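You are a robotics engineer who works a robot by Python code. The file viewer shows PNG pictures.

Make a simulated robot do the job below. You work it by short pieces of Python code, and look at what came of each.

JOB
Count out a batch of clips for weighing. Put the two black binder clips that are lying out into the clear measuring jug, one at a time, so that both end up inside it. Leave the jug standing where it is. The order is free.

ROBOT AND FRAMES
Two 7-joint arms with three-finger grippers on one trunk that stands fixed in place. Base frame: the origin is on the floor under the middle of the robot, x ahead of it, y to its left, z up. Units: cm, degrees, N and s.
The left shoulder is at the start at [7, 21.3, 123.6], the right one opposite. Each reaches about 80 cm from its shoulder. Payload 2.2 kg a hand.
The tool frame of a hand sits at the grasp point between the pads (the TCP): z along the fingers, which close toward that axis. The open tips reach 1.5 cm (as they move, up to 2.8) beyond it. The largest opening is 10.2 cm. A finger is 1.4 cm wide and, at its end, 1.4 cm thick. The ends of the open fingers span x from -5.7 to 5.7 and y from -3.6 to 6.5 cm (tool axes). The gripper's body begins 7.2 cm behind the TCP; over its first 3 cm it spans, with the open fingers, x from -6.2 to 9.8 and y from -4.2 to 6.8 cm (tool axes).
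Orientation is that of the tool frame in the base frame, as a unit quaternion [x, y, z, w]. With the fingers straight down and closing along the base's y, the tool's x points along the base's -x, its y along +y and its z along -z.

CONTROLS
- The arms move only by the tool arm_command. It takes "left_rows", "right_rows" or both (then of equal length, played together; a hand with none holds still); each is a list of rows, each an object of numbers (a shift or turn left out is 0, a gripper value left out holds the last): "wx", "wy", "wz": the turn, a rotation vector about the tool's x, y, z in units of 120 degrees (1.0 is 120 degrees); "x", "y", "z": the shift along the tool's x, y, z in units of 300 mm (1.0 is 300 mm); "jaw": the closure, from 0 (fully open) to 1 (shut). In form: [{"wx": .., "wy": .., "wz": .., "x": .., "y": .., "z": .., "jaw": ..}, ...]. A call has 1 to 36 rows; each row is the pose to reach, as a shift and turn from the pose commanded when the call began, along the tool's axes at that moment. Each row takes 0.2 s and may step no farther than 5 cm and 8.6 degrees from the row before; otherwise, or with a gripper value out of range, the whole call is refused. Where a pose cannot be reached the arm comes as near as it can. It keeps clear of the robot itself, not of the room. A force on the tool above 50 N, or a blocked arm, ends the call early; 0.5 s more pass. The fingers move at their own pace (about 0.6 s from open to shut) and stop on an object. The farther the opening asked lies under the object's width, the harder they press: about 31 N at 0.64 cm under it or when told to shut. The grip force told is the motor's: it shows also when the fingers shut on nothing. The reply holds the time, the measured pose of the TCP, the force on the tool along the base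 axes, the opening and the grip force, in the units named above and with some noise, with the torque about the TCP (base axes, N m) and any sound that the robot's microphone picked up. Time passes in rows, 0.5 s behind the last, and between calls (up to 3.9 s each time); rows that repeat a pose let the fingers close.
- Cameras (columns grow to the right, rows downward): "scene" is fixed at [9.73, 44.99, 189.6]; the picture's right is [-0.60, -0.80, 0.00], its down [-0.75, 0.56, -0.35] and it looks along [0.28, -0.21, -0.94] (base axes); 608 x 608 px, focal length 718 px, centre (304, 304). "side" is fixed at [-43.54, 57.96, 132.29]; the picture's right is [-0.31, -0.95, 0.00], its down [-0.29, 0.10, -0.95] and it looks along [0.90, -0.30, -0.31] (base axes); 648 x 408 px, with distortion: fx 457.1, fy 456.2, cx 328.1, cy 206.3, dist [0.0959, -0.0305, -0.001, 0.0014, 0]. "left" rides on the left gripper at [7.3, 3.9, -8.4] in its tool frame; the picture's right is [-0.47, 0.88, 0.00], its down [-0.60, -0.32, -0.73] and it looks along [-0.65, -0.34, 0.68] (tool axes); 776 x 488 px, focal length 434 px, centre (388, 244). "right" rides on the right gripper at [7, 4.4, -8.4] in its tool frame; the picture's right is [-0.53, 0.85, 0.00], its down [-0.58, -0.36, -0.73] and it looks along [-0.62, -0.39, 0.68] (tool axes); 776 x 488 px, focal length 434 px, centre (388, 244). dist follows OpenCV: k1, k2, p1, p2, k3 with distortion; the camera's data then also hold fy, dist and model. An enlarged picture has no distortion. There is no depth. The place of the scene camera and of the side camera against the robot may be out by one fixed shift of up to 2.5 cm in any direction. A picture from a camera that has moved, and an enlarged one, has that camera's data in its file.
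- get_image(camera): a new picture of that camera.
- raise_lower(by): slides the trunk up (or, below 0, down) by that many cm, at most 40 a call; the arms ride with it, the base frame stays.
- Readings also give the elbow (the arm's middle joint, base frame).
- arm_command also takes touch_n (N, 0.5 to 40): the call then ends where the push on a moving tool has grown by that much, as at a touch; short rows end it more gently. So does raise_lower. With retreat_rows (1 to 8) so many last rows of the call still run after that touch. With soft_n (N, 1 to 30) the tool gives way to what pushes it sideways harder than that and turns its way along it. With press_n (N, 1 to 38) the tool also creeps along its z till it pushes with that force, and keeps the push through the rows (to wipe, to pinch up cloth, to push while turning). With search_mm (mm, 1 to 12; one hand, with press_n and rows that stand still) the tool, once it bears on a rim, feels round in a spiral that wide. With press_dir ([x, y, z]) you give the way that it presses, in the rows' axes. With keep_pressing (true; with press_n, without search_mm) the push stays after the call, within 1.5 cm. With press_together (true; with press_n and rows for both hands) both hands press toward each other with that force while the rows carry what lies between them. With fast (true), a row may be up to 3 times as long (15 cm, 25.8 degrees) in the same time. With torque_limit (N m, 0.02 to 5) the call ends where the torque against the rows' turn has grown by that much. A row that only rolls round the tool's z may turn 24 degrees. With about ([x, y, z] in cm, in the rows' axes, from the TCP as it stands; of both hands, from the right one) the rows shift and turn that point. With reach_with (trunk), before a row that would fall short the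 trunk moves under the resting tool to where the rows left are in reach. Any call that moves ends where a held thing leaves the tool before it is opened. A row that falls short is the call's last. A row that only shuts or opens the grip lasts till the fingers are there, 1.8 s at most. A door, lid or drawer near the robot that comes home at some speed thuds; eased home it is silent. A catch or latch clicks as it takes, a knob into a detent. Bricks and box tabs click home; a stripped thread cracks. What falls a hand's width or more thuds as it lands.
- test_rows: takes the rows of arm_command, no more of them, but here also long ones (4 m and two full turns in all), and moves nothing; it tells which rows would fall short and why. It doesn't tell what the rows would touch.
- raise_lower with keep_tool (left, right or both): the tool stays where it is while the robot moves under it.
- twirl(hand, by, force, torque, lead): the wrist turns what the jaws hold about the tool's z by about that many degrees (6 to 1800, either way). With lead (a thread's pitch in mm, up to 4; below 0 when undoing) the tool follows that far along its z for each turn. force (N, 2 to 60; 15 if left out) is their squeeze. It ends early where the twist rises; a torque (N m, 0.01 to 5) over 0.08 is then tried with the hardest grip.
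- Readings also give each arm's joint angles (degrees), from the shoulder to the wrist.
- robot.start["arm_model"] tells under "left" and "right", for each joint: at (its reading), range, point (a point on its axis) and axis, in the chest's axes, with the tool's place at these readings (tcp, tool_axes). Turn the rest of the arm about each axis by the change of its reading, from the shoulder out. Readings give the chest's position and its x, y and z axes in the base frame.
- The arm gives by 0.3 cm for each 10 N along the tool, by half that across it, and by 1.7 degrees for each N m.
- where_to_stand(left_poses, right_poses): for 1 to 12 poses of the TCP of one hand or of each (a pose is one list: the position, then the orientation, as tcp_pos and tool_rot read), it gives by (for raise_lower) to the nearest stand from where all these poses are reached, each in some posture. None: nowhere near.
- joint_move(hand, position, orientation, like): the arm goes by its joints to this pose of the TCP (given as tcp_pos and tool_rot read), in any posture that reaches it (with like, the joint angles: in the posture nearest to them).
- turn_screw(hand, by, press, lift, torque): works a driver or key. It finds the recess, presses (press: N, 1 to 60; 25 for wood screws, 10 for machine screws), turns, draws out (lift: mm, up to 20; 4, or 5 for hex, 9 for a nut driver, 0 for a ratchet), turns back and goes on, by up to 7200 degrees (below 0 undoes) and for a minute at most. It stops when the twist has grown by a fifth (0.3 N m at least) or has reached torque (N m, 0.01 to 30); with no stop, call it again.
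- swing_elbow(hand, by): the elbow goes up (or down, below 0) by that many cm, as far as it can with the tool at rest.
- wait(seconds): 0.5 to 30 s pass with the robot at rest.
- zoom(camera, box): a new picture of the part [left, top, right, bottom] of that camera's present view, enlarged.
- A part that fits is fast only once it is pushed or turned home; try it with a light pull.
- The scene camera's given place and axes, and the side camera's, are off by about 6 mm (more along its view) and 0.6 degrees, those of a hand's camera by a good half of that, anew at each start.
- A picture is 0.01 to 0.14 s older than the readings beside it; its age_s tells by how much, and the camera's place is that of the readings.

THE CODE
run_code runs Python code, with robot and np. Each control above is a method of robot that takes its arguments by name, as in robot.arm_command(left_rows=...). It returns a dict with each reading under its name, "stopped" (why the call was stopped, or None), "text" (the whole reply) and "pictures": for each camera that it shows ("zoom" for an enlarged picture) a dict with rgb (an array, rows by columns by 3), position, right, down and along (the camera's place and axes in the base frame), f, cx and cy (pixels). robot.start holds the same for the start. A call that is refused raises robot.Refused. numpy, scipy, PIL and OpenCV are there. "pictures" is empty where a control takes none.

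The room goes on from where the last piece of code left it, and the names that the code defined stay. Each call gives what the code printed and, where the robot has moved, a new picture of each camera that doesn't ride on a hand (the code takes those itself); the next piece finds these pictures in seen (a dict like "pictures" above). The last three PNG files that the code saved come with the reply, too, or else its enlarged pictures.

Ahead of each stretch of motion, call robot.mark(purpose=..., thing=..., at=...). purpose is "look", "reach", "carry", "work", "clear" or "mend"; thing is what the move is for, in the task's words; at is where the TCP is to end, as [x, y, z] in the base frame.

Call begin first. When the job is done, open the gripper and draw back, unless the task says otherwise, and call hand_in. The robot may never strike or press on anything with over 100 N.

Request:
begin()

```text
The code runs in /workdir/runs/start0.
t: 0.0
left_tcp_pos: [35.11, 37.19, 124.14]
left_tool_rot: [-0.001, 1.0, 0.0, 0.001]
left_force: [0.5, 0.0, -0.4]
left_moment: [0.0, -0.01, 0.01]
left_opening: 10.0
left_grasp_force: 0.1
left_joint angles: [2.4, 122.1, 17.6, 107.6, 126.8, -96.9, 24.4]
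left_elbow: [8.9, 46.43, 140.68]
right_tcp_pos: [34.85, 2.21, 134.69]
right_tool_rot: [-0.001, 1.0, 0.001, 0.0]
right_force: [-0.4, 0.2, -0.3]
right_moment: [-0.02, -0.01, -0.04]
right_opening: 9.95
right_grasp_force: 0.1
right_joint angles: [136.9, 8.2, -86.6, 77.8, 135.0, -107.1, 78.1]
right_elbow: [27.64, -22.83, 145.94]
trunk travel left (down, up): [-77.4, 16.6]
chest position: [-0.06, 0.06, 123.6]
chest axes: [[1.0, 0.0, 0.0], [0.0, 1.0, 0.0], [0.0, 0.0, 1.0]]
at 0 s; pictures: scene, side
```

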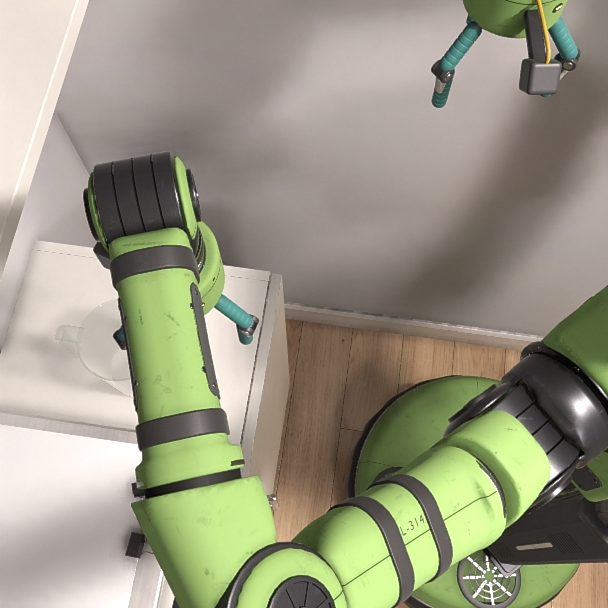

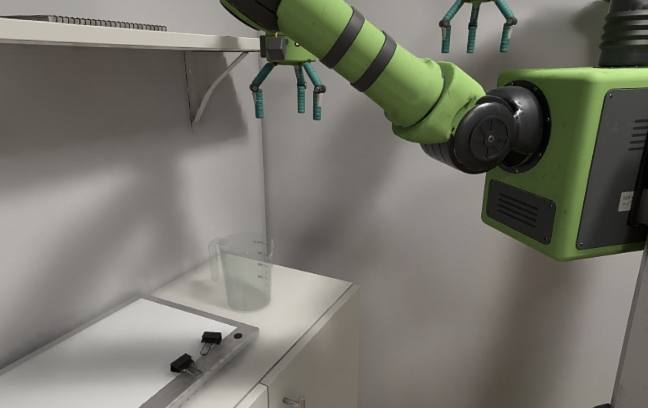

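```python
from PIL import Image
import json
print(robot.start.keys())
print(robot.start["arm_model"])
for k,v in robot.start["pictures"].items():
    print(k,{a:b for a,b in v.items() if a!='rgb'})
z=robot.zoom(camera="side",box=[150,310,250,400])
z1=z["pictures"]["zoom"]
print({a:b for a,b in z1.items() if a!='rgb'}, z1['rgb'].shape)
Image.fromarray(z1['rgb']).save('z1.png')
z=robot.zoom(camera="side",box=[190,215,300,325])
z2=z["pictures"]["zoom"]
Image.fromarray(z2['rgb']).save('z2.png')
l=robot.get_image(camera="left")["pictures"]["left"]
print({a:b for a,b in l.items() if a!='rgb'})
Image.fromarray(l['rgb']).save('l0.png')
l0=l
```

```text
dict_keys(['stopped', 'text', 't', 'left_tcp_pos', 'left_tool_rot', 'left_force', 'left_moment', 'left_opening', 'left_grasp_force', 'left_joint angles', 'left_elbow', 'right_tcp_pos', 'right_tool_rot', 'right_force', 'right_moment', 'right_opening', 'right_grasp_force', 'right_joint angles', 'right_elbow', 'trunk travel left (down, up)', 'chest position', 'chest axes', 'pictures', 'arm_model'])
{'left': {'at': [2.43, 122.08, 17.6, 107.64, 126.82, -96.94, 24.45], 'range': [[-66.0, 170.0], [-23.0, 147.0], [-147.0, 147.0], [2.0, 144.0], [-164.0, 164.0], [-115.0, 115.0], [-172.0, 172.0]], 'point': [[7.0, 14.62, 0.0], [7.0, 21.33, 0.0], [6.8, 28.99, 4.8], [9.03, 46.42, 16.85], [17.84, 44.95, 19.65], [34.95, 37.19, 21.95], [34.96, 37.19, 16.45]], 'axis': [[0.0, -1.0, 0.0], [0.9991, 0.0, 0.0423], [0.0225, -0.8473, -0.5306], [0.3364, 0.5062, -0.7941], [-0.904, 0.4099, -0.1216], [-0.4129, -0.9108, -0.0007], [-0.001, -0.0003, 1.0]], 'slides': [False, False, False, False, False, False, False], 'tcp': [34.97, 37.2, 0.6], 'tool_axes': [[-1.0, -0.0011, -0.001], [-0.0011, 1.0, 0.0003], [0.001, 0.0003, -1.0]]}, 'right': {'at': [136.92, 8.23, -86.57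, 77.8, 134.99, -107.06, 78.15], 'range': [[-66.0, 170.0], [-23.0, 147.0], [-147.0, 147.0], [2.0, 144.0], [-164.0, 164.0], [-115.0, 115.0], [-172.0, 172.0]], 'point': [[7.0, -14.62, 0.0], [7.0, -21.33, 0.0], [13.12, -22.62, 6.54], [27.55, -22.81, 22.22], [31.15, -15.47, 26.79], [34.86, 2.23, 32.37], [34.86, 2.24, 26.87]], 'axis': [[0.0, -1.0, 0.0], [0.7303, 0.0, -0.6831], [0.6761, -0.1431, 0.7228], [-0.7349, -0.0593, 0.6756], [0.1956, 0.9353, 0.2948], [0.9788, -0.2047, 0.0003], [0.0006, 0.0014, -1.0]], 'slides': [False, False, False, False, False, False, False], 'tcp': [34.87, 2.26, 11.02], 'tool_axes': [[-1.0, -0.0007, -0.0006], [-0.0007, 1.0, 0.0014], [0.0006, 0.0014, -1.0]]}}
scene {'position': array([  9.73,  44.99, 189.6 ]), 'right': array([-0.6005, -0.7996,  0.    ]), 'down': array([-0.7502,  0.5634, -0.3462]), 'along': array([ 0.2768, -0.2079, -0.9382]), 'f': 717.5, 'cx': 304.0, 'cy': 304.0, 'age_s': 0.022}
right {'position': array([ 27.85,   6.64, 143.01]), 'right': array([0.5337, 0.8457, 0.0025]), 'down': array([ 0.5761, -0.3657,  0.731 ]), 'along': array([ 0.6191, -0.3887, -0.6824]), 'f': 434.1, 'cx': 388.0, 'cy': 244.0, 'age_s': 0.043}
left {'position': array([ 27.63,  41.  , 132.74]), 'right': array([0.463 , 0.8863, 0.002 ]), 'down': array([ 0.6041, -0.3172,  0.7311]), 'along': array([ 0.6486, -0.3373, -0.6823]), 'f': 434.1, 'cx': 388.0, 'cy': 244.0, 'age_s': 0.032}
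side {'position': array([-43.54,  57.96, 132.29]), 'right': array([-0.3107, -0.9505,  0.    ]), 'down': array([-0.2946,  0.0963, -0.9508]), 'along': array([ 0.9037, -0.2954, -0.3099]), 'f': 457.1, 'cx': 328.1, 'cy': 206.3, 'fy': 456.2, 'dist': array([ 0.0959, -0.0305, -0.001 ,  0.0014,  0.    ]), 'model': 'radial', 'age_s': 0.046}
{'position': array([-43.54,  57.96, 132.29]), 'right': array([-0.3107, -0.9505,  0.    ]), 'down': array([-0.2946,  0.0963, -0.9508]), 'along': array([ 0.9037, -0.2954, -0.3099]), 'f': 2118.8, 'cx': 908.5, 'cy': -474.5, 'age_s': 0.046} (411, 648, 3)
{'position': array([ 27.63,  41.  , 132.74]), 'right': array([0.463 , 0.8863, 0.002 ]), 'down': array([ 0.6041, -0.3172,  0.7311]), 'along': array([ 0.6486, -0.3373, -0.6823]), 'f': 434.1, 'cx': 388.0, 'cy': 244.0, 'age_s': 0.032}
at 0 s; pictures: z1.png, z2.png, l0.png
```

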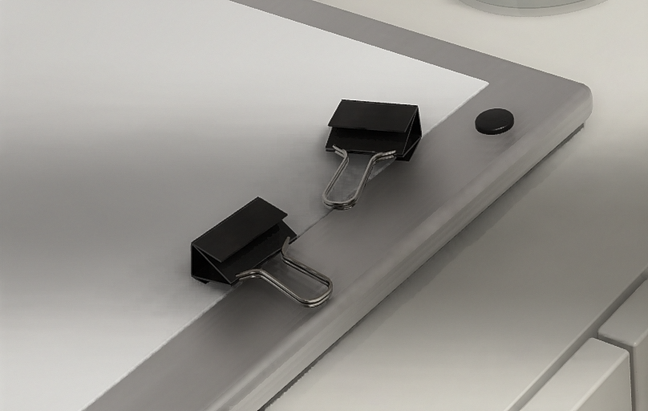

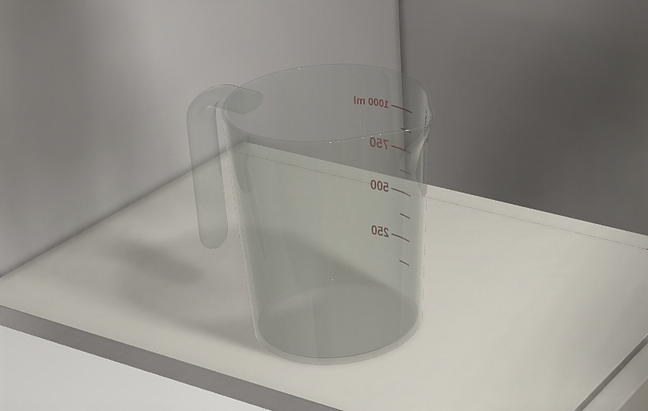

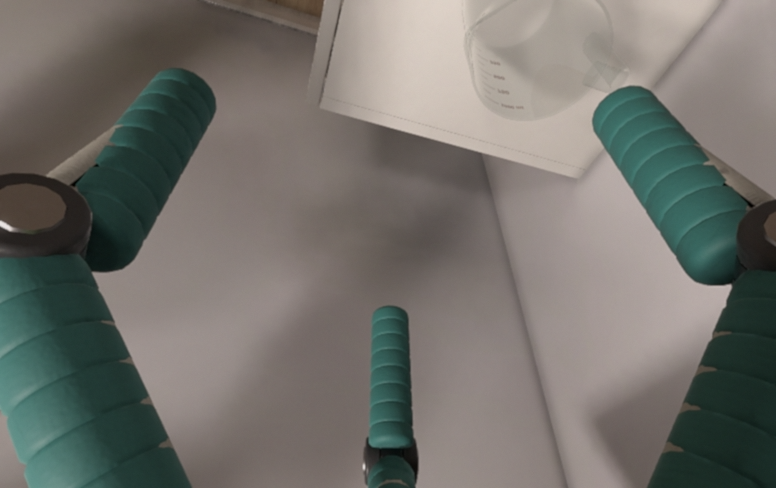

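```python
S=robot.start["pictures"]
def zz(cam,box,name):
    p=robot.zoom(camera=cam,box=box)["pictures"]["zoom"]
    Image.fromarray(p['rgb']).save(name)
    return p
z3=zz("scene",[100,490,200,590],'z3.png')
z4=zz("scene",[0,220,300,520],'z4.png')
r0=robot.get_image(camera="right")["pictures"]["right"]
Image.fromarray(r0['rgb']).save('r0.png')
```

```text
at 0 s; pictures: z3.png, z4.png, r0.png
```

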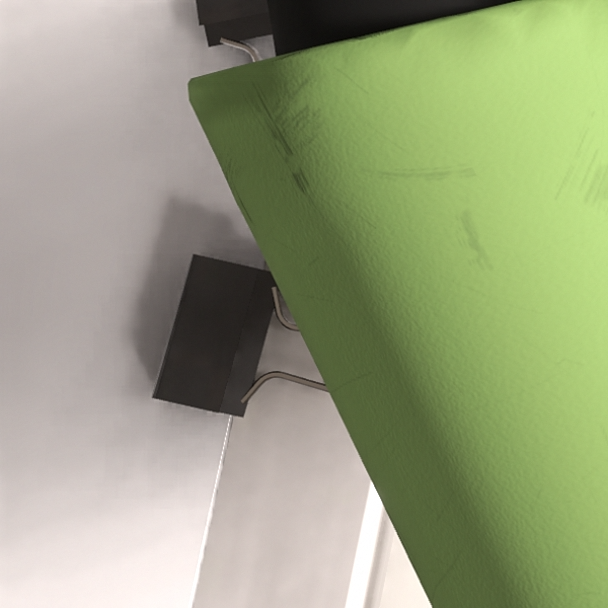

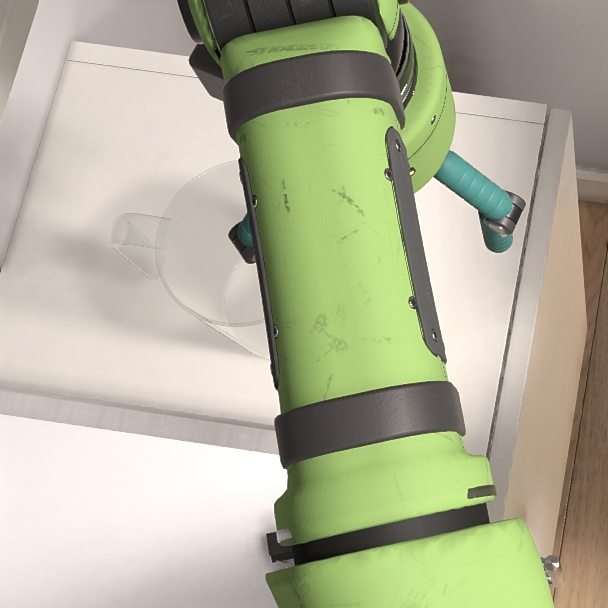

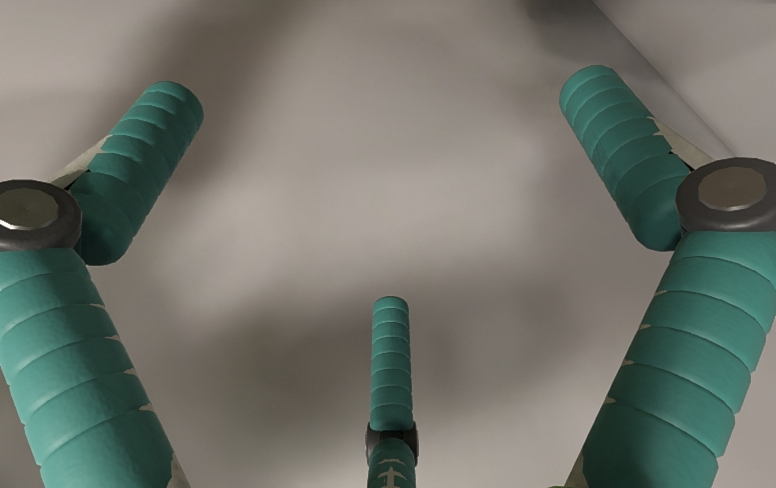

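```python
import cv2
from scipy.spatial.transform import Rotation as R
np.set_printoptions(precision=2,suppress=True)
def ray(p,u,v):
    if 'dist' in p:
        K=np.array([[p['f'],0,p['cx']],[0,p['fy'],p['cy']],[0,0,1]])
        x,y=cv2.undistortPoints(np.array([[[u,v]]],float),K,np.array(p['dist']))[0,0]
    else:
        x,y=(u-p['cx'])/p['f'],(v-p['cy'])/p['f']
    d=x*np.array(p['right'])+y*np.array(p['down'])+np.array(p['along'])
    return np.array(p['position'],float),d/np.linalg.norm(d)
def tri(*obs):
    A=np.zeros((3,3));b=np.zeros(3);rs=[ray(*o) for o in obs]
    for o,d in rs:
        M=np.eye(3)-np.outer(d,d);A+=M;b+=M@o
    X=np.linalg.solve(A,b)
    return X,[round(float(np.linalg.norm(np.cross(X-o,d))),2) for o,d in rs]
def onz(p,u,v,z):
    o,d=ray(p,u,v);return o+d*(z-o[2])/d[2]
def proj(p,X):
    d=np.array(X,float)-p['position'];zc=d@p['along']
    return np.array([p['cx']+p['f']*(d@p['right'])/zc,p['cy']+p['f']*(d@p['down'])/zc]).T
print('A',tri((z1,191,241),(z3,153,397)))
print('A',tri((z1,258,197),(z3,194,254)))
print('A',tri((z1,221,261),(z3,221,412)))
print('A',tri((z1,288,213),(z3,252,268)))
print('A',tri((z1,232,285),(z3,244,417)))
print('B',tri((z1,326,149),(z3,208,46)))
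print('corner wall',tri((z2,228,138),(z4,71,41),(l0,579,177)))
print('corner wall',tri((z4,71,41),(l0,579,177)),tri((z2,228,138),(l0,579,177)))
print('corner out',tri((S['side'],353,284),(z4,547,104),(l0,320,108)),tri((S['side'],353,284),(l0,320,108)),tri((S['side'],353,284),(z4,547,104)))
z5=zz("side",[0,0,324,204],'z5.png')
z6=zz("side",[0,204,400,408],'z6.png')
z7=zz("left",[400,0,700,190],'z7.png')
```

```text
A (array([25.95, 63.1 , 84.22]), [0.65, 0.65])
A (array([28.04, 60.72, 84.13]), [0.64, 0.64])
A (array([24.78, 62.1 , 83.97]), [0.63, 0.63])
A (array([26.99, 59.77, 83.94]), [0.71, 0.71])
A (array([24.49, 61.84, 83.11]), [0.67, 0.67])
B (array([32.  , 58.11, 83.07]), [0.64, 0.64])
corner wall (array([78.64, 49.32, 79.76]), [0.85, 0.73, 1.53])
corner wall (array([80.72, 49.16, 76.81]), [1.06, 1.06]) (array([79.06, 48.96, 79.51]), [1.18, 1.18])
corner out (array([49.91, 20.74, 80.04]), [0.48, 1.02, 1.41]) (array([50.23, 20.  , 79.64]), [0.9, 0.9]) (array([50.12, 21.33, 79.56]), [0.35, 0.35])
at 0 s; pictures: z5.png, z6.png, z7.png
```

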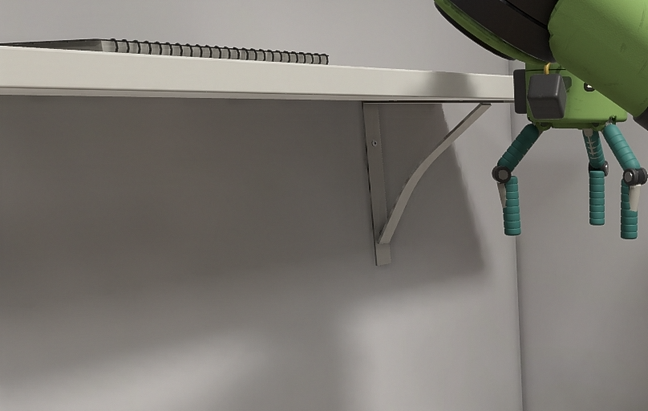

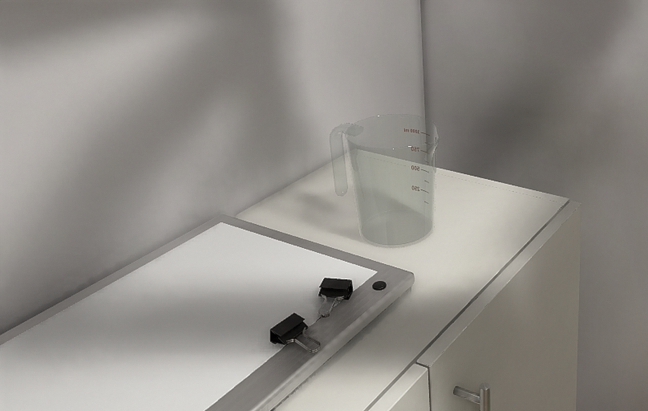

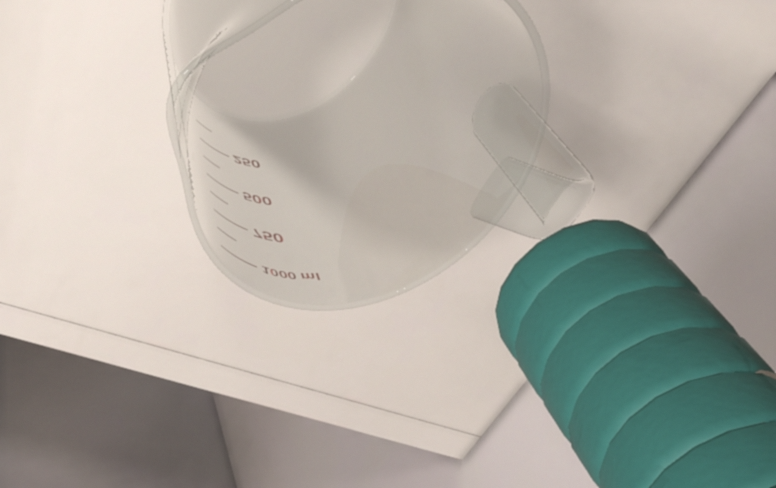

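```python
za=zz("side",[162,345,210,385],'za.png')
zb=zz("side",[190,323,232,360],'zb.png')
zc=zz("side",[235,40,345,130],'zc.png')
print(za['f'],zb['f'],zc['f'])
```

```text
4758.8 5131.2 2120.8
at 0 s; pictures: za.png, zb.png, zc.png
```

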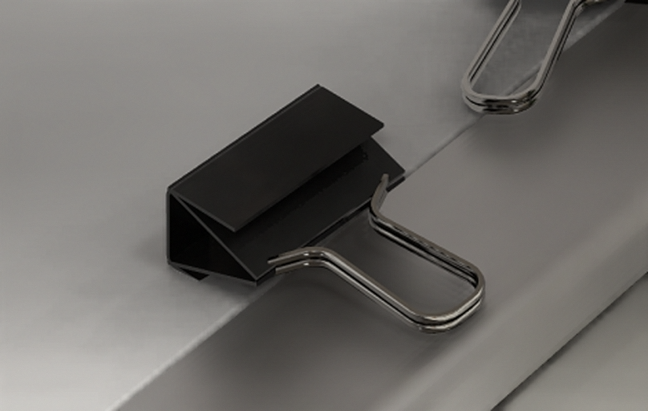

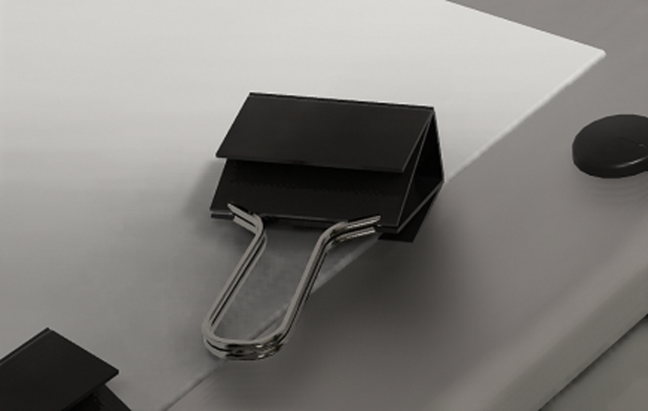

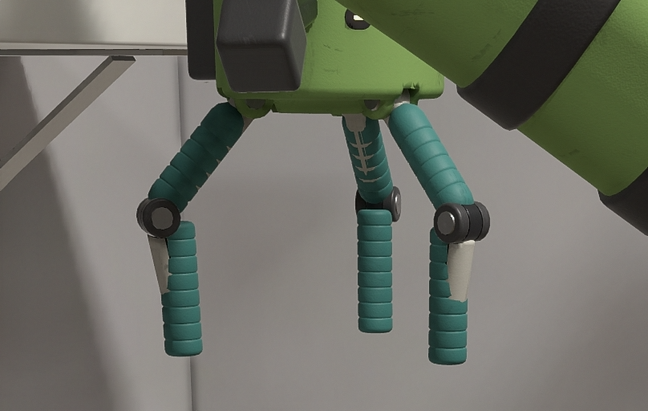

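```python
zd=zz("side",[425,0,535,70],'zd.png')
ze=zz("scene",[420,0,600,180],'ze.png')
zf=zz("scene",[100,240,280,420],'zf.png')
def tips(pos,q,r=5.75,z=1.5):
    Rm=R.from_quat(q).as_matrix()
    return [np.array(pos)+Rm@np.array([r*np.cos(a),r*np.sin(a),z]) for a in np.radians([90,-30,210])]
st=robot.start
LT=tips(st['left_tcp_pos'],st['left_tool_rot']);RT=tips(st['right_tcp_pos'],st['right_tool_rot'])
print([proj(zc,t) for t in LT]);print([proj(zd,t) for t in RT]);print([proj(ze,t) for t in RT]);print([proj(zf,t) for t in LT]);print([proj(l0,t) for t in LT])
```

```text
[array([225.07, 345.67]), array([488.2 , 352.87]), array([412.21, 322.79])]
[array([181.92, 284.55]), array([516.53, 284.43]), array([320.61, 287.41])]
[array([129.4 , 303.17]), array([478.34, 267.33]), array([239.08,  41.33])]
[array([220.17, 319.42]), array([561.86, 279.76]), array([368.69,  30.96])]
[array([590.05, 107.46]), array([195.09,  92.96]), array([383.88, 301.28])]
at 0 s; pictures: zd.png, ze.png, zf.png
```

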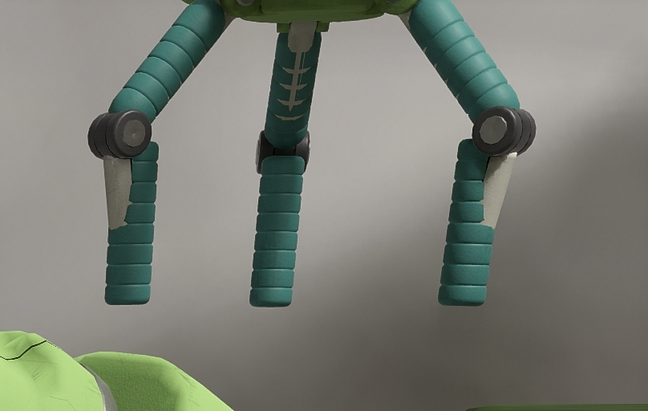

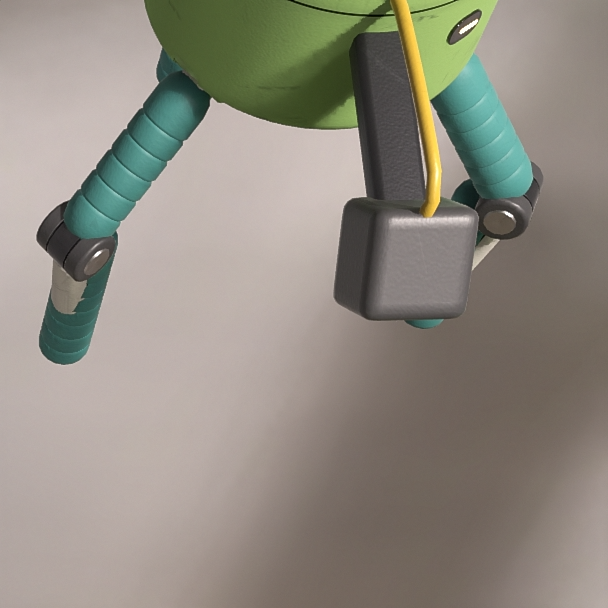

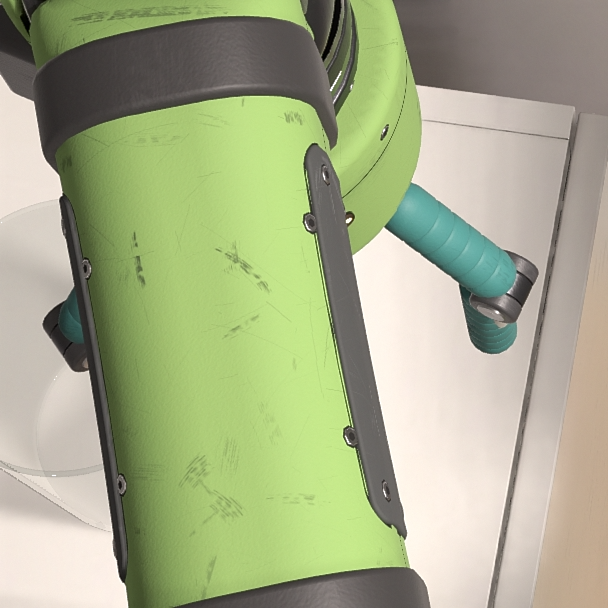

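```python
from scipy.optimize import least_squares
def corr(p,c):
    # c: rot(3, camera axes, rad), shift(3, camera axes)
    M=np.array([p['right'],p['down'],p['along']]).T
    M2=M@R.from_rotvec(c[:3]).as_matrix()
    q=dict(p);q['right'],q['down'],q['along']=M2.T;q['position']=np.array(p['position'])+M@c[3:]
    return q
def err(p,X,u,v):
    o,d=ray(p,u,v);w=(X-o)/np.linalg.norm(X-o)
    return np.array([(w-d)@p['right'],(w-d)@p['down']])
ci={'scene':0,'side':1,'left':2}
pts={'A1':[('side',za,168,188),('scene',z3,153,397)],
'A2':[('side',za,318,85),('scene',z3,194,254)],
'A3':[('side',za,234,230),('scene',z3,221,412)],
'A4':[('side',za,256,282),('scene',z3,244,417)],
'B1':[('side',zb,210,210),('scene',z3,208,46)],
'cw':[('side',z2,228,138),('scene',z4,71,41),('left',z7,461,459)],
'co':[('side',z6,569,197),('scene',zf,574,106),('left',l0,320,108)]}
tipobs=[('side',zc,'L',0,183,353),('side',zc,'L',1,448,362),('side',zc,'L',2,375,330),
('side',zd,'R',0,128,304),('side',zd,'R',1,462,305),('side',zd,'R',2,270,306),
('scene',ze,'R',0,63,346),('scene',zf,'L',1,492,333),
('left',l0,'L',0,622,113),('left',l0,'L',1,187,94),('left',l0,'L',2,390,311)]
names=list(pts)
X0=np.concatenate([tri(*[o[1:] for o in pts[n]])[0] for n in names])
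def Mof(p): return np.array([p['right'],p['down'],p['along']]).T
def res(x):
    C=x[:18].reshape(3,6);s=x[18:21];r,zt=x[21:23];P=x[23:].reshape(-1,3);out=[]
    T={'L':tips(st['left_tcp_pos'],st['left_tool_rot'],r,zt),'R':tips(st['right_tcp_pos'],st['right_tool_rot'],r,zt)}
    for c,p,h,i,u,v in tipobs:
        out+=list(err(corr(p,C[ci[c]]),T[h][i],u,v)/(0.01 if c=='left' else 0.002))
    for n,X in zip(names,P):
        for c,p,u,v in pts[n]: out+=list(err(corr(p,C[ci[c]]),X,u,v)/0.0015)
    for c in ['scene','side']:
        out+=list(C[ci[c]][:3]/np.radians(0.4));out+=list((C[ci[c]][3:]-Mof(S[c]).T@s)/np.array([.35,.35,.6]))
    out+=list(C[2][:3]/np.radians(0.25));out+=list(C[2][3:]/np.array([.2,.2,.35]))
    out+=list(s/1.5)+[(r-5.75)/0.1,(zt-1.5)/0.3]
    return np.array(out)
sol=least_squares(res,np.concatenate([np.zeros(21),[5.75,1.5],X0]))
x=sol.x;C=x[:18].reshape(3,6)
print(sol.cost,np.degrees(C[:,:3]),C[:,3:],x[18:23]);print(dict(zip(names,x[23:].reshape(-1,3))))
print(sol.fun)
cs=lambda p:corr(p,C[0]);cd=lambda p:corr(p,C[1]);cl=lambda p:corr(p,C[2])
```

```text
16.125466455689782 [[ 0.3   0.3  -0.31]
 [-0.11  0.54 -0.34]
 [-0.19  0.13 -0.11]] [[ 1.61 -1.1   0.5 ]
 [ 0.9  -0.7  -0.3 ]
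 [-0.24 -0.09  0.3 ]] [-0.1  -1.38  0.49  5.84  1.21]
{'A1': array([25.94, 60.82, 84.08]), 'A2': array([28.03, 58.42, 84.08]), 'A3': array([24.77, 59.83, 83.89]), 'A4': array([24.48, 59.58, 83.05]), 'B1': array([32.  , 55.8 , 83.06]), 'cw': array([78.27, 47.47, 80.16]), 'co': array([50.08, 19.01, 80.23])}
[-0.42 -0.18 -0.09 -0.04 -0.41 -0.14 -0.11 -0.43  0.3  -0.03 -0.06 -0.27
  0.24  0.68  0.34 -1.01 -1.48 -0.58  0.65 -0.   -0.25 -0.04 -0.18 -0.
  0.19 -0.12 -0.22 -0.    0.25 -0.14 -0.    0.    0.   -0.   -0.07  0.
  0.08 -0.05 -0.32 -0.    0.34 -0.18  2.54  0.47 -0.89  0.34  0.96  0.01
 -0.87  0.38 -0.24  0.25 -0.58  0.35  0.76  0.76 -0.78  1.29 -0.63  1.17
 -0.26  1.35 -0.84 -1.28 -0.38 -0.79 -0.75  0.51 -0.43 -1.22 -0.47  0.87
 -0.06 -0.92  0.33  0.9  -0.96]
at 0 s; pictures: none, as the robot has not moved
```

```python
# clips
for n,p,cs_ in [('A',za,[(168,188),(318,85),(384,125),(234,230)]),('B',zb,[(249,94),(434,107),(402,170),(216,155)])]:
    P=np.array([onz(cd(p),u,v,84.0) for u,v in cs_]);print(n,P,P.mean(0),np.linalg.norm(P[1]-P[0]),np.linalg.norm(P[2]-P[1]),np.degrees(np.arctan2(*(P[1]-P[0]+P[2]-P[3])[[1,0]])))
print('handle ends',onz(cd(za),462,312,83.2),onz(cd(zb),240,350,83.2))
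# jug
print('base',[onz(cd(z2),u,v,80.2) for u,v in [(255,328),(422,318),(340,366)]])
print('1000 mark',tri((cd(z2),391,105),(cl(z7),256,267)),tri((cd(z2),411,112),(cl(z7),220,246)),tri((cd(z2),391,233),(cl(z7),229,157)))
rim=[(cd(z2),[(222,105),(250,79),(300,67),(345,64),(400,71),(425,88),(260,135),(310,142),(360,138)]),
(cl(z7),[(200,245),(250,295),(320,310),(400,293),(470,251),(535,160),(549,80),(525,10)]),
(cs(z4),[(240,160),(200,174),(170,205),(157,250),(170,290),(205,318),(250,326)])]
def rr(x): return [np.linalg.norm(onz(p,u,v,x[2])[:2]-x[:2])-x[3] for p,l in rim for u,v in l]
s2=least_squares(rr,[52,46,95,6]);print(s2.x,s2.fun)
# wall / cabinet
print('wall',onz(cs(z4),71,41,80.2),onz(cs(z4),0,270,80.2),onz(cd(z2),0,277,80.2))
print('front',onz(cs(z4),547,104,80.2),onz(cs(z4),490,440,80.2),onz(cd(z6),415,360,80.2))
# shelf front edge: scene (80,0)-(0,277) ; side
for z in [130,132,134,136,138]:
    a,b=onz(cs(S['scene']),80,0,z),onz(cs(S['scene']),0,245,z)
    print(z,a,b,proj(cd(z5),a),proj(cd(z5),b))
z8=zz("scene",[0,0,160,360],'z8.png')
```

```text
A [[26.05 60.81 84.  ]
 [28.14 58.39 84.  ]
 [26.68 57.4  84.  ]
 [24.62 59.82 84.  ]] [26.37 59.1  84.  ] 3.1914605576067 1.7591508468168322 -49.369794095084686
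B [[33.74 54.93 84.  ]
 [32.41 52.04 84.  ]
 [30.74 52.73 84.  ]
 [32.1  55.58 84.  ]] [32.25 53.82 84.  ] 3.185706404934479 1.8060858168943745 -115.04760546870274
handle ends [22.52 56.49 83.2 ] [27.81 55.57 83.2 ]
base [array([49.52, 49.35, 80.2 ]), array([47.65, 39.56, 80.2 ]), array([43.69, 45.19, 80.2 ])]
1000 mark (array([52.85, 40.18, 92.22]), [0.15, 0.15]) (array([51.34, 39.23, 92.24]), [0.13, 0.13]) (array([52.42, 40.59, 83.79]), [0.17, 0.17])
[48.9  44.65 94.63  5.96] [-0.2  -0.04 -0.22 -0.15  0.11  0.04 -0.3  -0.06  0.09 -0.06  0.02  0.03
  0.09  0.22  0.23  0.22  0.2  -0.03 -0.01 -0.06 -0.06 -0.1  -0.09  0.13]
wall [78.18 47.28 80.2 ] [64.1  61.44 80.2 ] [60.81 63.96 80.2 ]
front [50.12 18.94 80.2 ] [30.44 38.38 80.2 ] [21.63 47.02 80.2 ]
130 [ 68.71  27.81 130.  ] [ 48.47  48.11 130.  ] [584.83 134.48] [427.98 140.67]
132 [ 66.73  28.32 132.  ] [ 47.17  47.94 132.  ] [584.65 117.02] [429.92 118.27]
134 [ 64.75  28.83 134.  ] [ 45.86  47.77 134.  ] [584.47  98.71] [431.94  94.94]
136 [ 62.77  29.34 136.  ] [ 44.56  47.6  136.  ] [584.27  79.49] [434.05  70.62]
138 [ 60.78  29.85 138.  ] [ 43.26  47.42 138.  ] [584.07  59.3 ] [436.25  45.23]
at 0 s; pictures: z8.png
```

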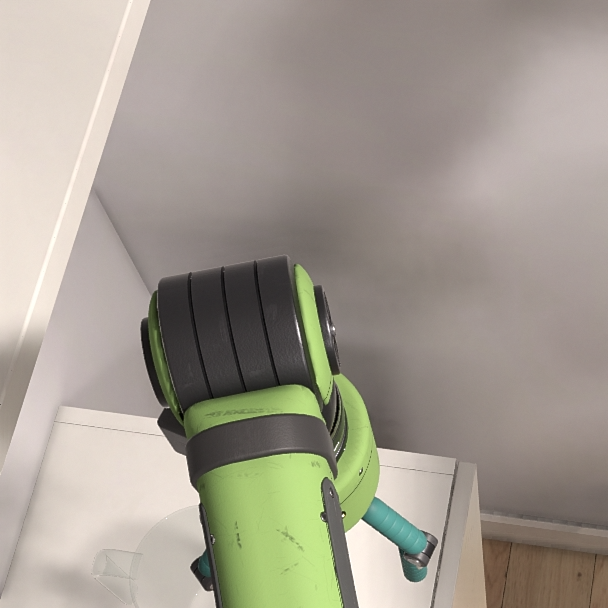

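```python
R0=R.from_quat([0,1,0,0])
def Ry(yaw): return R.from_euler('z',yaw,degrees=True)*R0
cmd={'p':np.array([35.03,37.2,124.16]),'R':R.from_quat(st['left_tool_rot']),'jaw':0.0}
def mkrows(poses):
    rows=[]
    for p,Rr,j in poses:
        d=cmd['R'].inv().apply(np.array(p)-cmd['p'])/30.0
        w=np.degrees((cmd['R'].inv()*Rr).as_rotvec())/120
        r=dict(x=float(d[0]),y=float(d[1]),z=float(d[2]),wx=float(w[0]),wy=float(w[1]),wz=float(w[2]))
        if j is not None: r['jaw']=float(j)
        rows.append(r)
    return rows
def ss(t): return t*t*(3-2*t)
def line(p1,R1,n,jaw=None):
    rv=(R1*cmd['R'].inv()).as_rotvec()
    return [(cmd['p']+(np.array(p1)-cmd['p'])*ss(t),R.from_rotvec(rv*ss(t))*cmd['R'],None if jaw is None else cmd['jaw']+(jaw-cmd['jaw'])*min(1,t*1.25)) for t in np.arange(1,n+1)/n]
def go(poses,**kw):
    r=robot.arm_command(left_rows=mkrows(poses),**kw)
    if r['stopped'] is None:
        cmd['p']=np.array(poses[-1][0],float);cmd['R']=poses[-1][1]
    else:
        cmd['p']=np.array(r['left_tcp_pos']);cmd['R']=R.from_quat(r['left_tool_rot'])
    for p in poses:
        if p[2] is not None: cmd['jaw']=p[2]
    print('\n'.join(l for l in r['text'].split('\n') if not l.startswith('right') and not l.startswith('chest a')))
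    return r
print('button',onz(cd(z1),494,119,82.6))
P=line([31.4,54.15,90.5],Ry(6),14,0.42)
print(robot.test_rows(left_rows=mkrows(P))['text'])
print(robot.test_rows(left_rows=mkrows([P[-1],([31.4,54.15,85.3],Ry(6),None),([33,53,100],Ry(6),None),([48.9,44.6,100],Ry(-10),None),([48.9,44.6,89],Ry(-10),None),([48.9,44.6,100],Ry(-10),None),([25.65,58.6,90],Ry(-49),None),([25.65,58.6,85.3],Ry(-49),None),([27,58,100],Ry(-49),None),([48.9,44.6,100],Ry(-49),None),([48.9,44.6,89],Ry(-49),None)]))['text'])
```

```text
button [32.63 49.02 82.6 ]
every row is in reach
every row is in reach
at 0 s; pictures: scene, side
```

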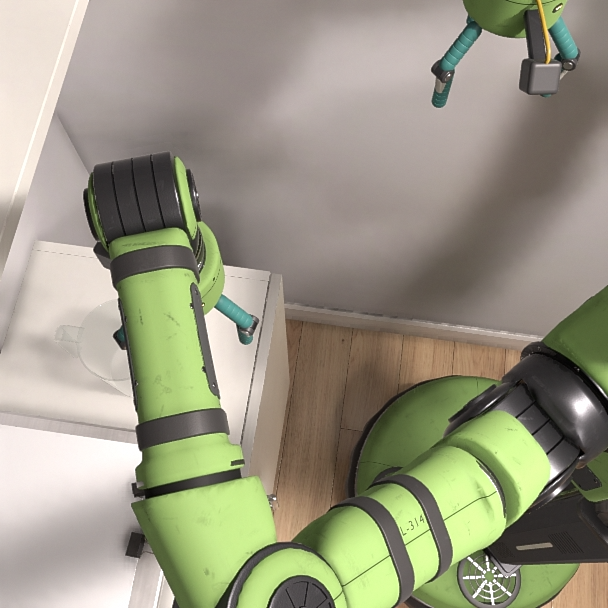

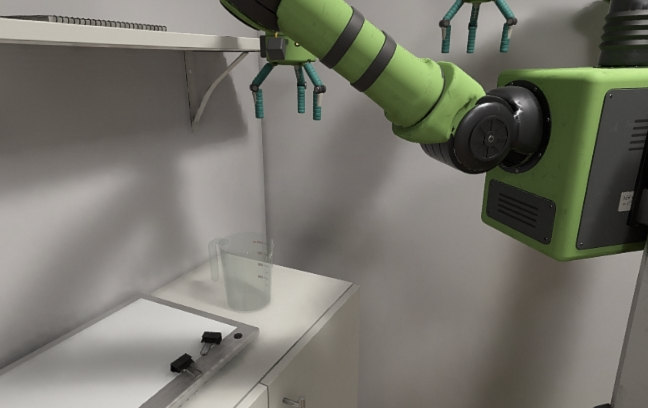

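```python
robot.mark(purpose="reach",thing="first black binder clip",at=[31.4,54.15,85.4])
r=go(P)
rB=r
l1=robot.get_image(camera="left")["pictures"]["left"];Image.fromarray(l1['rgb']).save('l1.png')
s1=zz("side",[165,280,265,385],'s1.png')
```

```text
t: 3.4
left_tcp_pos: [31.17, 54.06, 90.53]
left_tool_rot: [-0.051, 0.999, -0.001, 0.0]
left_force: [-0.7, -0.3, -0.3]
left_moment: [0.01, 0.02, 0.04]
left_opening: 5.76
left_grasp_force: 0.1
left_joint angles: [20.9, 99.7, -53.5, 98.3, 95.6, -56.9, 6.3]
left_elbow: [7.91, 51.23, 126.96]
left joints allow a turn about the tool's z of: [170.0, -160.0]
trunk travel left (down, up): [-77.4, 16.6]
chest position: [-0.06, 0.06, 123.59]
at 3 s; pictures: scene, side, l1.png, s1.png
```

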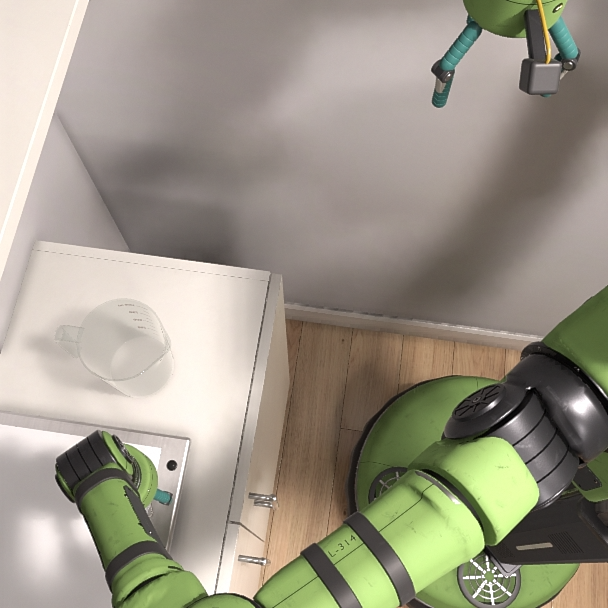

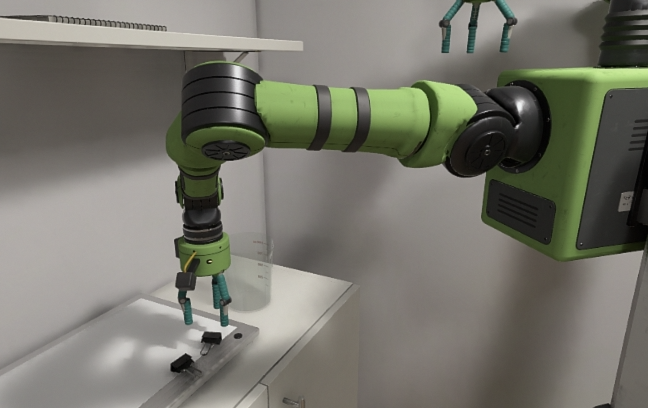

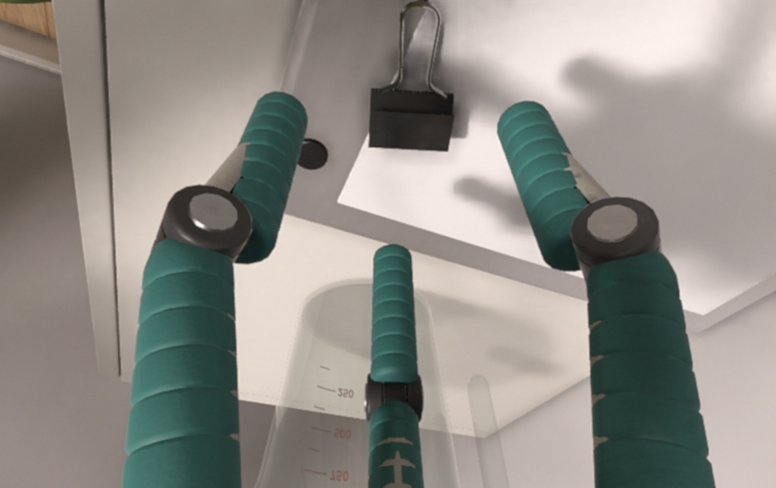

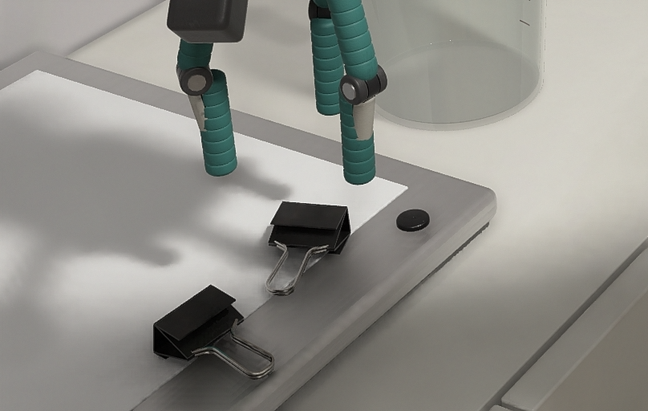

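```python
l1z=zz("left",[230,0,580,270],'l1z.png')
sc1=zz("scene",[40,280,200,480],'sc1.png')
s1b=zz("side",[178,295,250,360],'s1b.png')
```

```text
at 3 s; pictures: l1z.png, sc1.png, s1b.png
```

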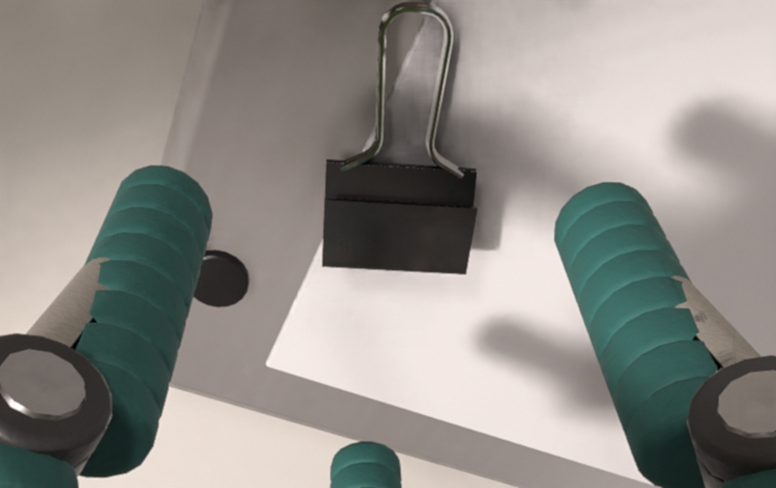

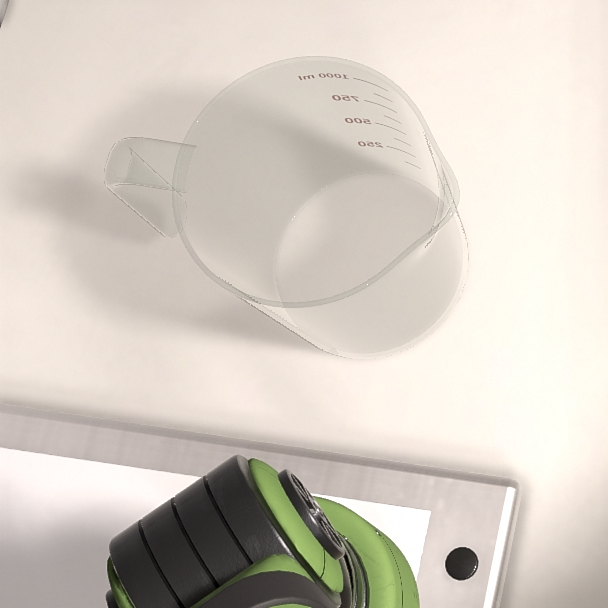

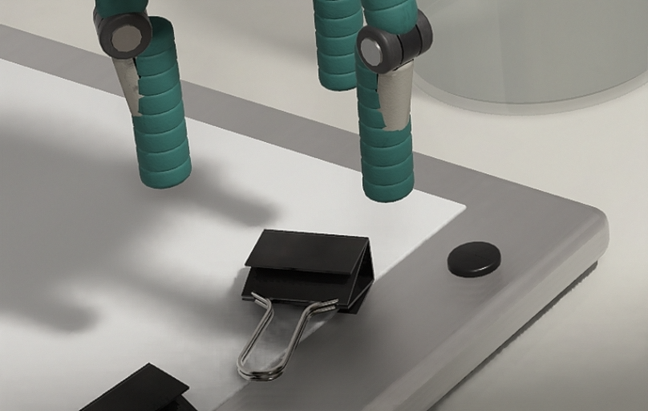

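```python
pts.update({'B1':[('side',zb,210,210),('scene',z3,208,46),('left',l1z,477,169)],
'Bb1':[('side',zb,249,94),('left',l1z,467,274)],
'Bb2':[('side',zb,434,107),('left',l1z,322,266)],
'Bf2':[('side',zb,402,170),('left',l1z,324,200)],
'Bf1':[('side',zb,216,155),('left',l1z,477,208)],
'B2':[('side',zb,397,226),('left',l1z,326,160)],
'paper':[('side',s1b,467,207),('left',l1z,266,366),('scene',sc1,431,511)],
'btn':[('side',s1b,474,256),('left',l1z,218,281),('scene',sc1,461,563)],
'm250':[('side',z2,391,233),('left',z7,229,157),('scene',sc1,386,146),('left',l1,336,392)],
'm1000':[('side',z2,391,105),('left',z7,256,267),('scene',sc1,353,78)],
'cw':[('scene',z4,71,41),('left',z7,461,459),('left',l1,483,438)]})
tipobs=[t for t in tipobs if t[2]!='L1']+[('side',s1b,'L1',0,166,178),('side',s1b,'L1',1,388,192),('side',s1b,'L1',2,341,81),('left',l1z,'L1',0,601,221),('left',l1z,'L1',1,166,203),('left',l1z,'L1',2,366,462)]
names=list(pts)
X0=np.concatenate([tri(*[o[1:] for o in pts[n]])[0] for n in names])
def res(x):
    C=x[:18].reshape(3,6);s=x[18:21];r,zt,r2,zt2=x[21:25];P=x[25:].reshape(-1,3);out=[]
    T={'L':tips(st['left_tcp_pos'],st['left_tool_rot'],r,zt),'R':tips(st['right_tcp_pos'],st['right_tool_rot'],r,zt),'L1':tips(rB['left_tcp_pos'],rB['left_tool_rot'],r2,zt2)}
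    for c,p,h,i,u,v in tipobs:
        out+=list(err(corr(p,C[ci[c]]),T[h][i],u,v)/(0.01 if c=='left' else 0.0015))
    for n,X in zip(names,P):
        for c,p,u,v in pts[n]: out+=list(err(corr(p,C[ci[c]]),X,u,v)/(0.003 if c=='left' else 0.0007))
    for c in ['scene','side']:
        out+=list(C[ci[c]][:3]/np.radians(0.4));out+=list((C[ci[c]][3:]-Mof(S[c]).T@s)/np.array([.35,.35,.6]))
    out+=list(C[2][:3]/np.radians(0.25));out+=list(C[2][3:]/np.array([.2,.2,.35]))
    out+=list(s/1.5)+[(r-5.75)/0.1,(zt-1.5)/0.2,(r2-3.6)/0.2,(zt2-2.55)/0.3]
    return np.array(out)
sol=least_squares(res,np.concatenate([np.zeros(21),[5.75,1.5,3.6,2.5],X0]))
x=sol.x;C=x[:18].reshape(3,6)
print(sol.cost,np.degrees(C[:,:3]),C[:,3:],x[18:25]);Q=dict(zip(names,x[25:].reshape(-1,3)));print(Q)
print(sol.fun)
print(l1['position'],l1z['position'],np.array(rB['left_tcp_pos'])+R.from_quat(rB['left_tool_rot']).apply([7.3,3.9,-8.4]))
rim=[(cd(z2),[(222,105),(250,79),(300,67),(345,64),(400,71),(260,135),(310,142)]),
(cl(z7),[(250,295),(320,310),(400,293),(470,251),(535,160),(549,80),(525,10)]),
(cs(sc1),[(320,56),(260,69),(200,117),(173,195),(195,262),(240,297),(290,306),(380,72)])]
s2=least_squares(rr,[52,46,95,6]);print(s2.x,s2.fun);JUG=s2.x
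base=[(cs(sc1),[(370,359),(420,340),(455,300),(469,255)]),(cd(z2),[(340,366),(290,360),(400,349)]),(cl(l1),[(360,279),(320,291),(420,298)])]
s3=least_squares(lambda x:[np.linalg.norm(onz(p,u,v,x[2])[:2]-x[:2])-x[3] for p,l in base for u,v in l],[49,44,80,5]);print(s3.x,s3.fun)
```

```text
13.369609878713751 [[ 0.17  0.13  0.01]
 [ 0.13  0.21 -0.12]
 [-0.19  0.14  0.11]] [[ 1.79 -1.28  0.78]
 [ 1.27 -0.33 -0.46]
 [-0.34 -0.2   0.57]] [-0.12 -1.69  0.2   5.81  1.28  3.7   2.43]
{'A1': array([26.26, 61.05, 83.87]), 'A2': array([28.34, 58.64, 83.89]), 'A3': array([25.09, 60.05, 83.67]), 'A4': array([24.8 , 59.8 , 82.82]), 'B1': array([32.28, 56.02, 82.9 ]), 'cw': array([78.43, 47.23, 80.06]), 'co': array([50.06, 19.19, 80.4 ]), 'Bb1': array([34.11, 55.19, 83.82]), 'Bb2': array([32.67, 52.27, 83.87]), 'Bf2': array([31.31, 52.93, 83.67]), 'Bf1': array([32.69, 55.83, 83.67]), 'B2': array([30.87, 53.12, 82.91]), 'paper': array([36.05, 49.04, 82.23]), 'btn': array([33.04, 49.24, 82.37]), 'm250': array([52.52, 40.72, 83.86]), 'm1000': array([52.9 , 40.29, 92.29])}
[ 0.22  0.6  -0.08  0.36 -0.02  0.64 -0.12 -0.49  0.03 -0.43  0.01 -0.33
  0.26 -0.06  0.59 -0.59 -0.42 -0.55  0.73  0.11  0.37  0.39 -0.13 -0.23
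  0.13 -0.36  0.32 -0.03 -0.42 -0.46  0.   -0.04 -0.03 -0.47 -0.1  -0.
  0.11 -0.07 -0.14 -0.    0.15 -0.09  0.18 -0.   -0.2   0.12  0.   -0.
 -0.    0.   -0.31  0.19  0.19  0.16 -0.14  0.34  0.34  0.04  0.15  0.42
  0.48 -0.06  0.58 -0.02 -0.47  0.34  0.19  0.43 -0.13  0.05 -0.1   0.05
 -0.13  0.09 -0.1   0.09  0.15 -0.09  0.1  -0.08 -0.14  0.04 -0.11  0.05
 -0.21  0.11 -0.15  0.11 -0.15 -0.43 -0.21 -0.69 -0.12 -0.39 -0.33  0.15
 -0.29  0.04 -0.04 -0.18  0.16 -0.11  0.4   0.24 -0.2   0.11 -0.34 -0.29
  0.4   0.06  0.53  0.28 -0.08  0.2   0.44  0.33  0.02  1.02 -1.01  1.08
  0.32  0.52 -0.31 -1.09 -0.04 -1.3  -0.76  0.57  0.45 -1.7  -1.02  1.62
 -0.08 -1.13  0.13  0.63 -1.09  0.48 -0.39]
[23.45 57.16 99.04] [23.45 57.16 99.04] [23.51 57.21 98.92]
[48.98 44.71 94.7   5.95] [ 0.02  0.19 -0.07 -0.12 -0.02 -0.15  0.04  0.06 -0.03 -0.07  0.   -0.02
 -0.01  0.03  0.06 -0.01 -0.04  0.01  0.05  0.04 -0.05  0.07]
[49.1  44.62 80.06  4.89] [ 0.19  0.03 -0.07  0.08  0.15 -0.01  0.15 -0.13 -0.33 -0.08]
at 3 s; pictures: none, as the robot has not moved
```

```python
cmd['p']=np.array([31.17,54.06,90.56]);cmd['R']=Ry(5.9)
robot.mark(purpose="reach",thing="first black binder clip",at=[31.98,54.38,85.2])
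p0=cmd['p'].copy();p1=np.array([31.98,54.38,85.2])
P=[]
for t in np.arange(1,7)/6:
    a=ss(min(1,t*1.5))
    P.append((np.r_[p0[:2]+(p1-p0)[:2]*a,p0[2]+(p1-p0)[2]*ss(t)],Ry(5.9-0.7*a),None))
r=go(P,touch_n=4)
l2=robot.get_image(camera="left")["pictures"]["left"];Image.fromarray(l2['rgb']).save('l2.png')
s2_=zz("side",[178,300,250,365],'s2.png')
```

```text
t: 6.2
left_tcp_pos: [32.0, 54.46, 85.31]
left_tool_rot: [-0.048, 0.999, -0.001, -0.001]
left_force: [-0.6, -0.1, 0.0]
left_moment: [0.01, -0.01, -0.04]
left_opening: 5.76
left_grasp_force: 0.2
left_joint angles: [19.1, 90.8, -53.8, 90.5, 90.7, -55.4, 5.1]
left_elbow: [9.26, 51.55, 122.54]
left joints allow a turn about the tool's z of: [170.0, -160.0]
trunk travel left (down, up): [-77.4, 16.6]
chest position: [-0.06, 0.06, 123.59]
at 6 s; pictures: scene, side, l2.png, s2.png
```

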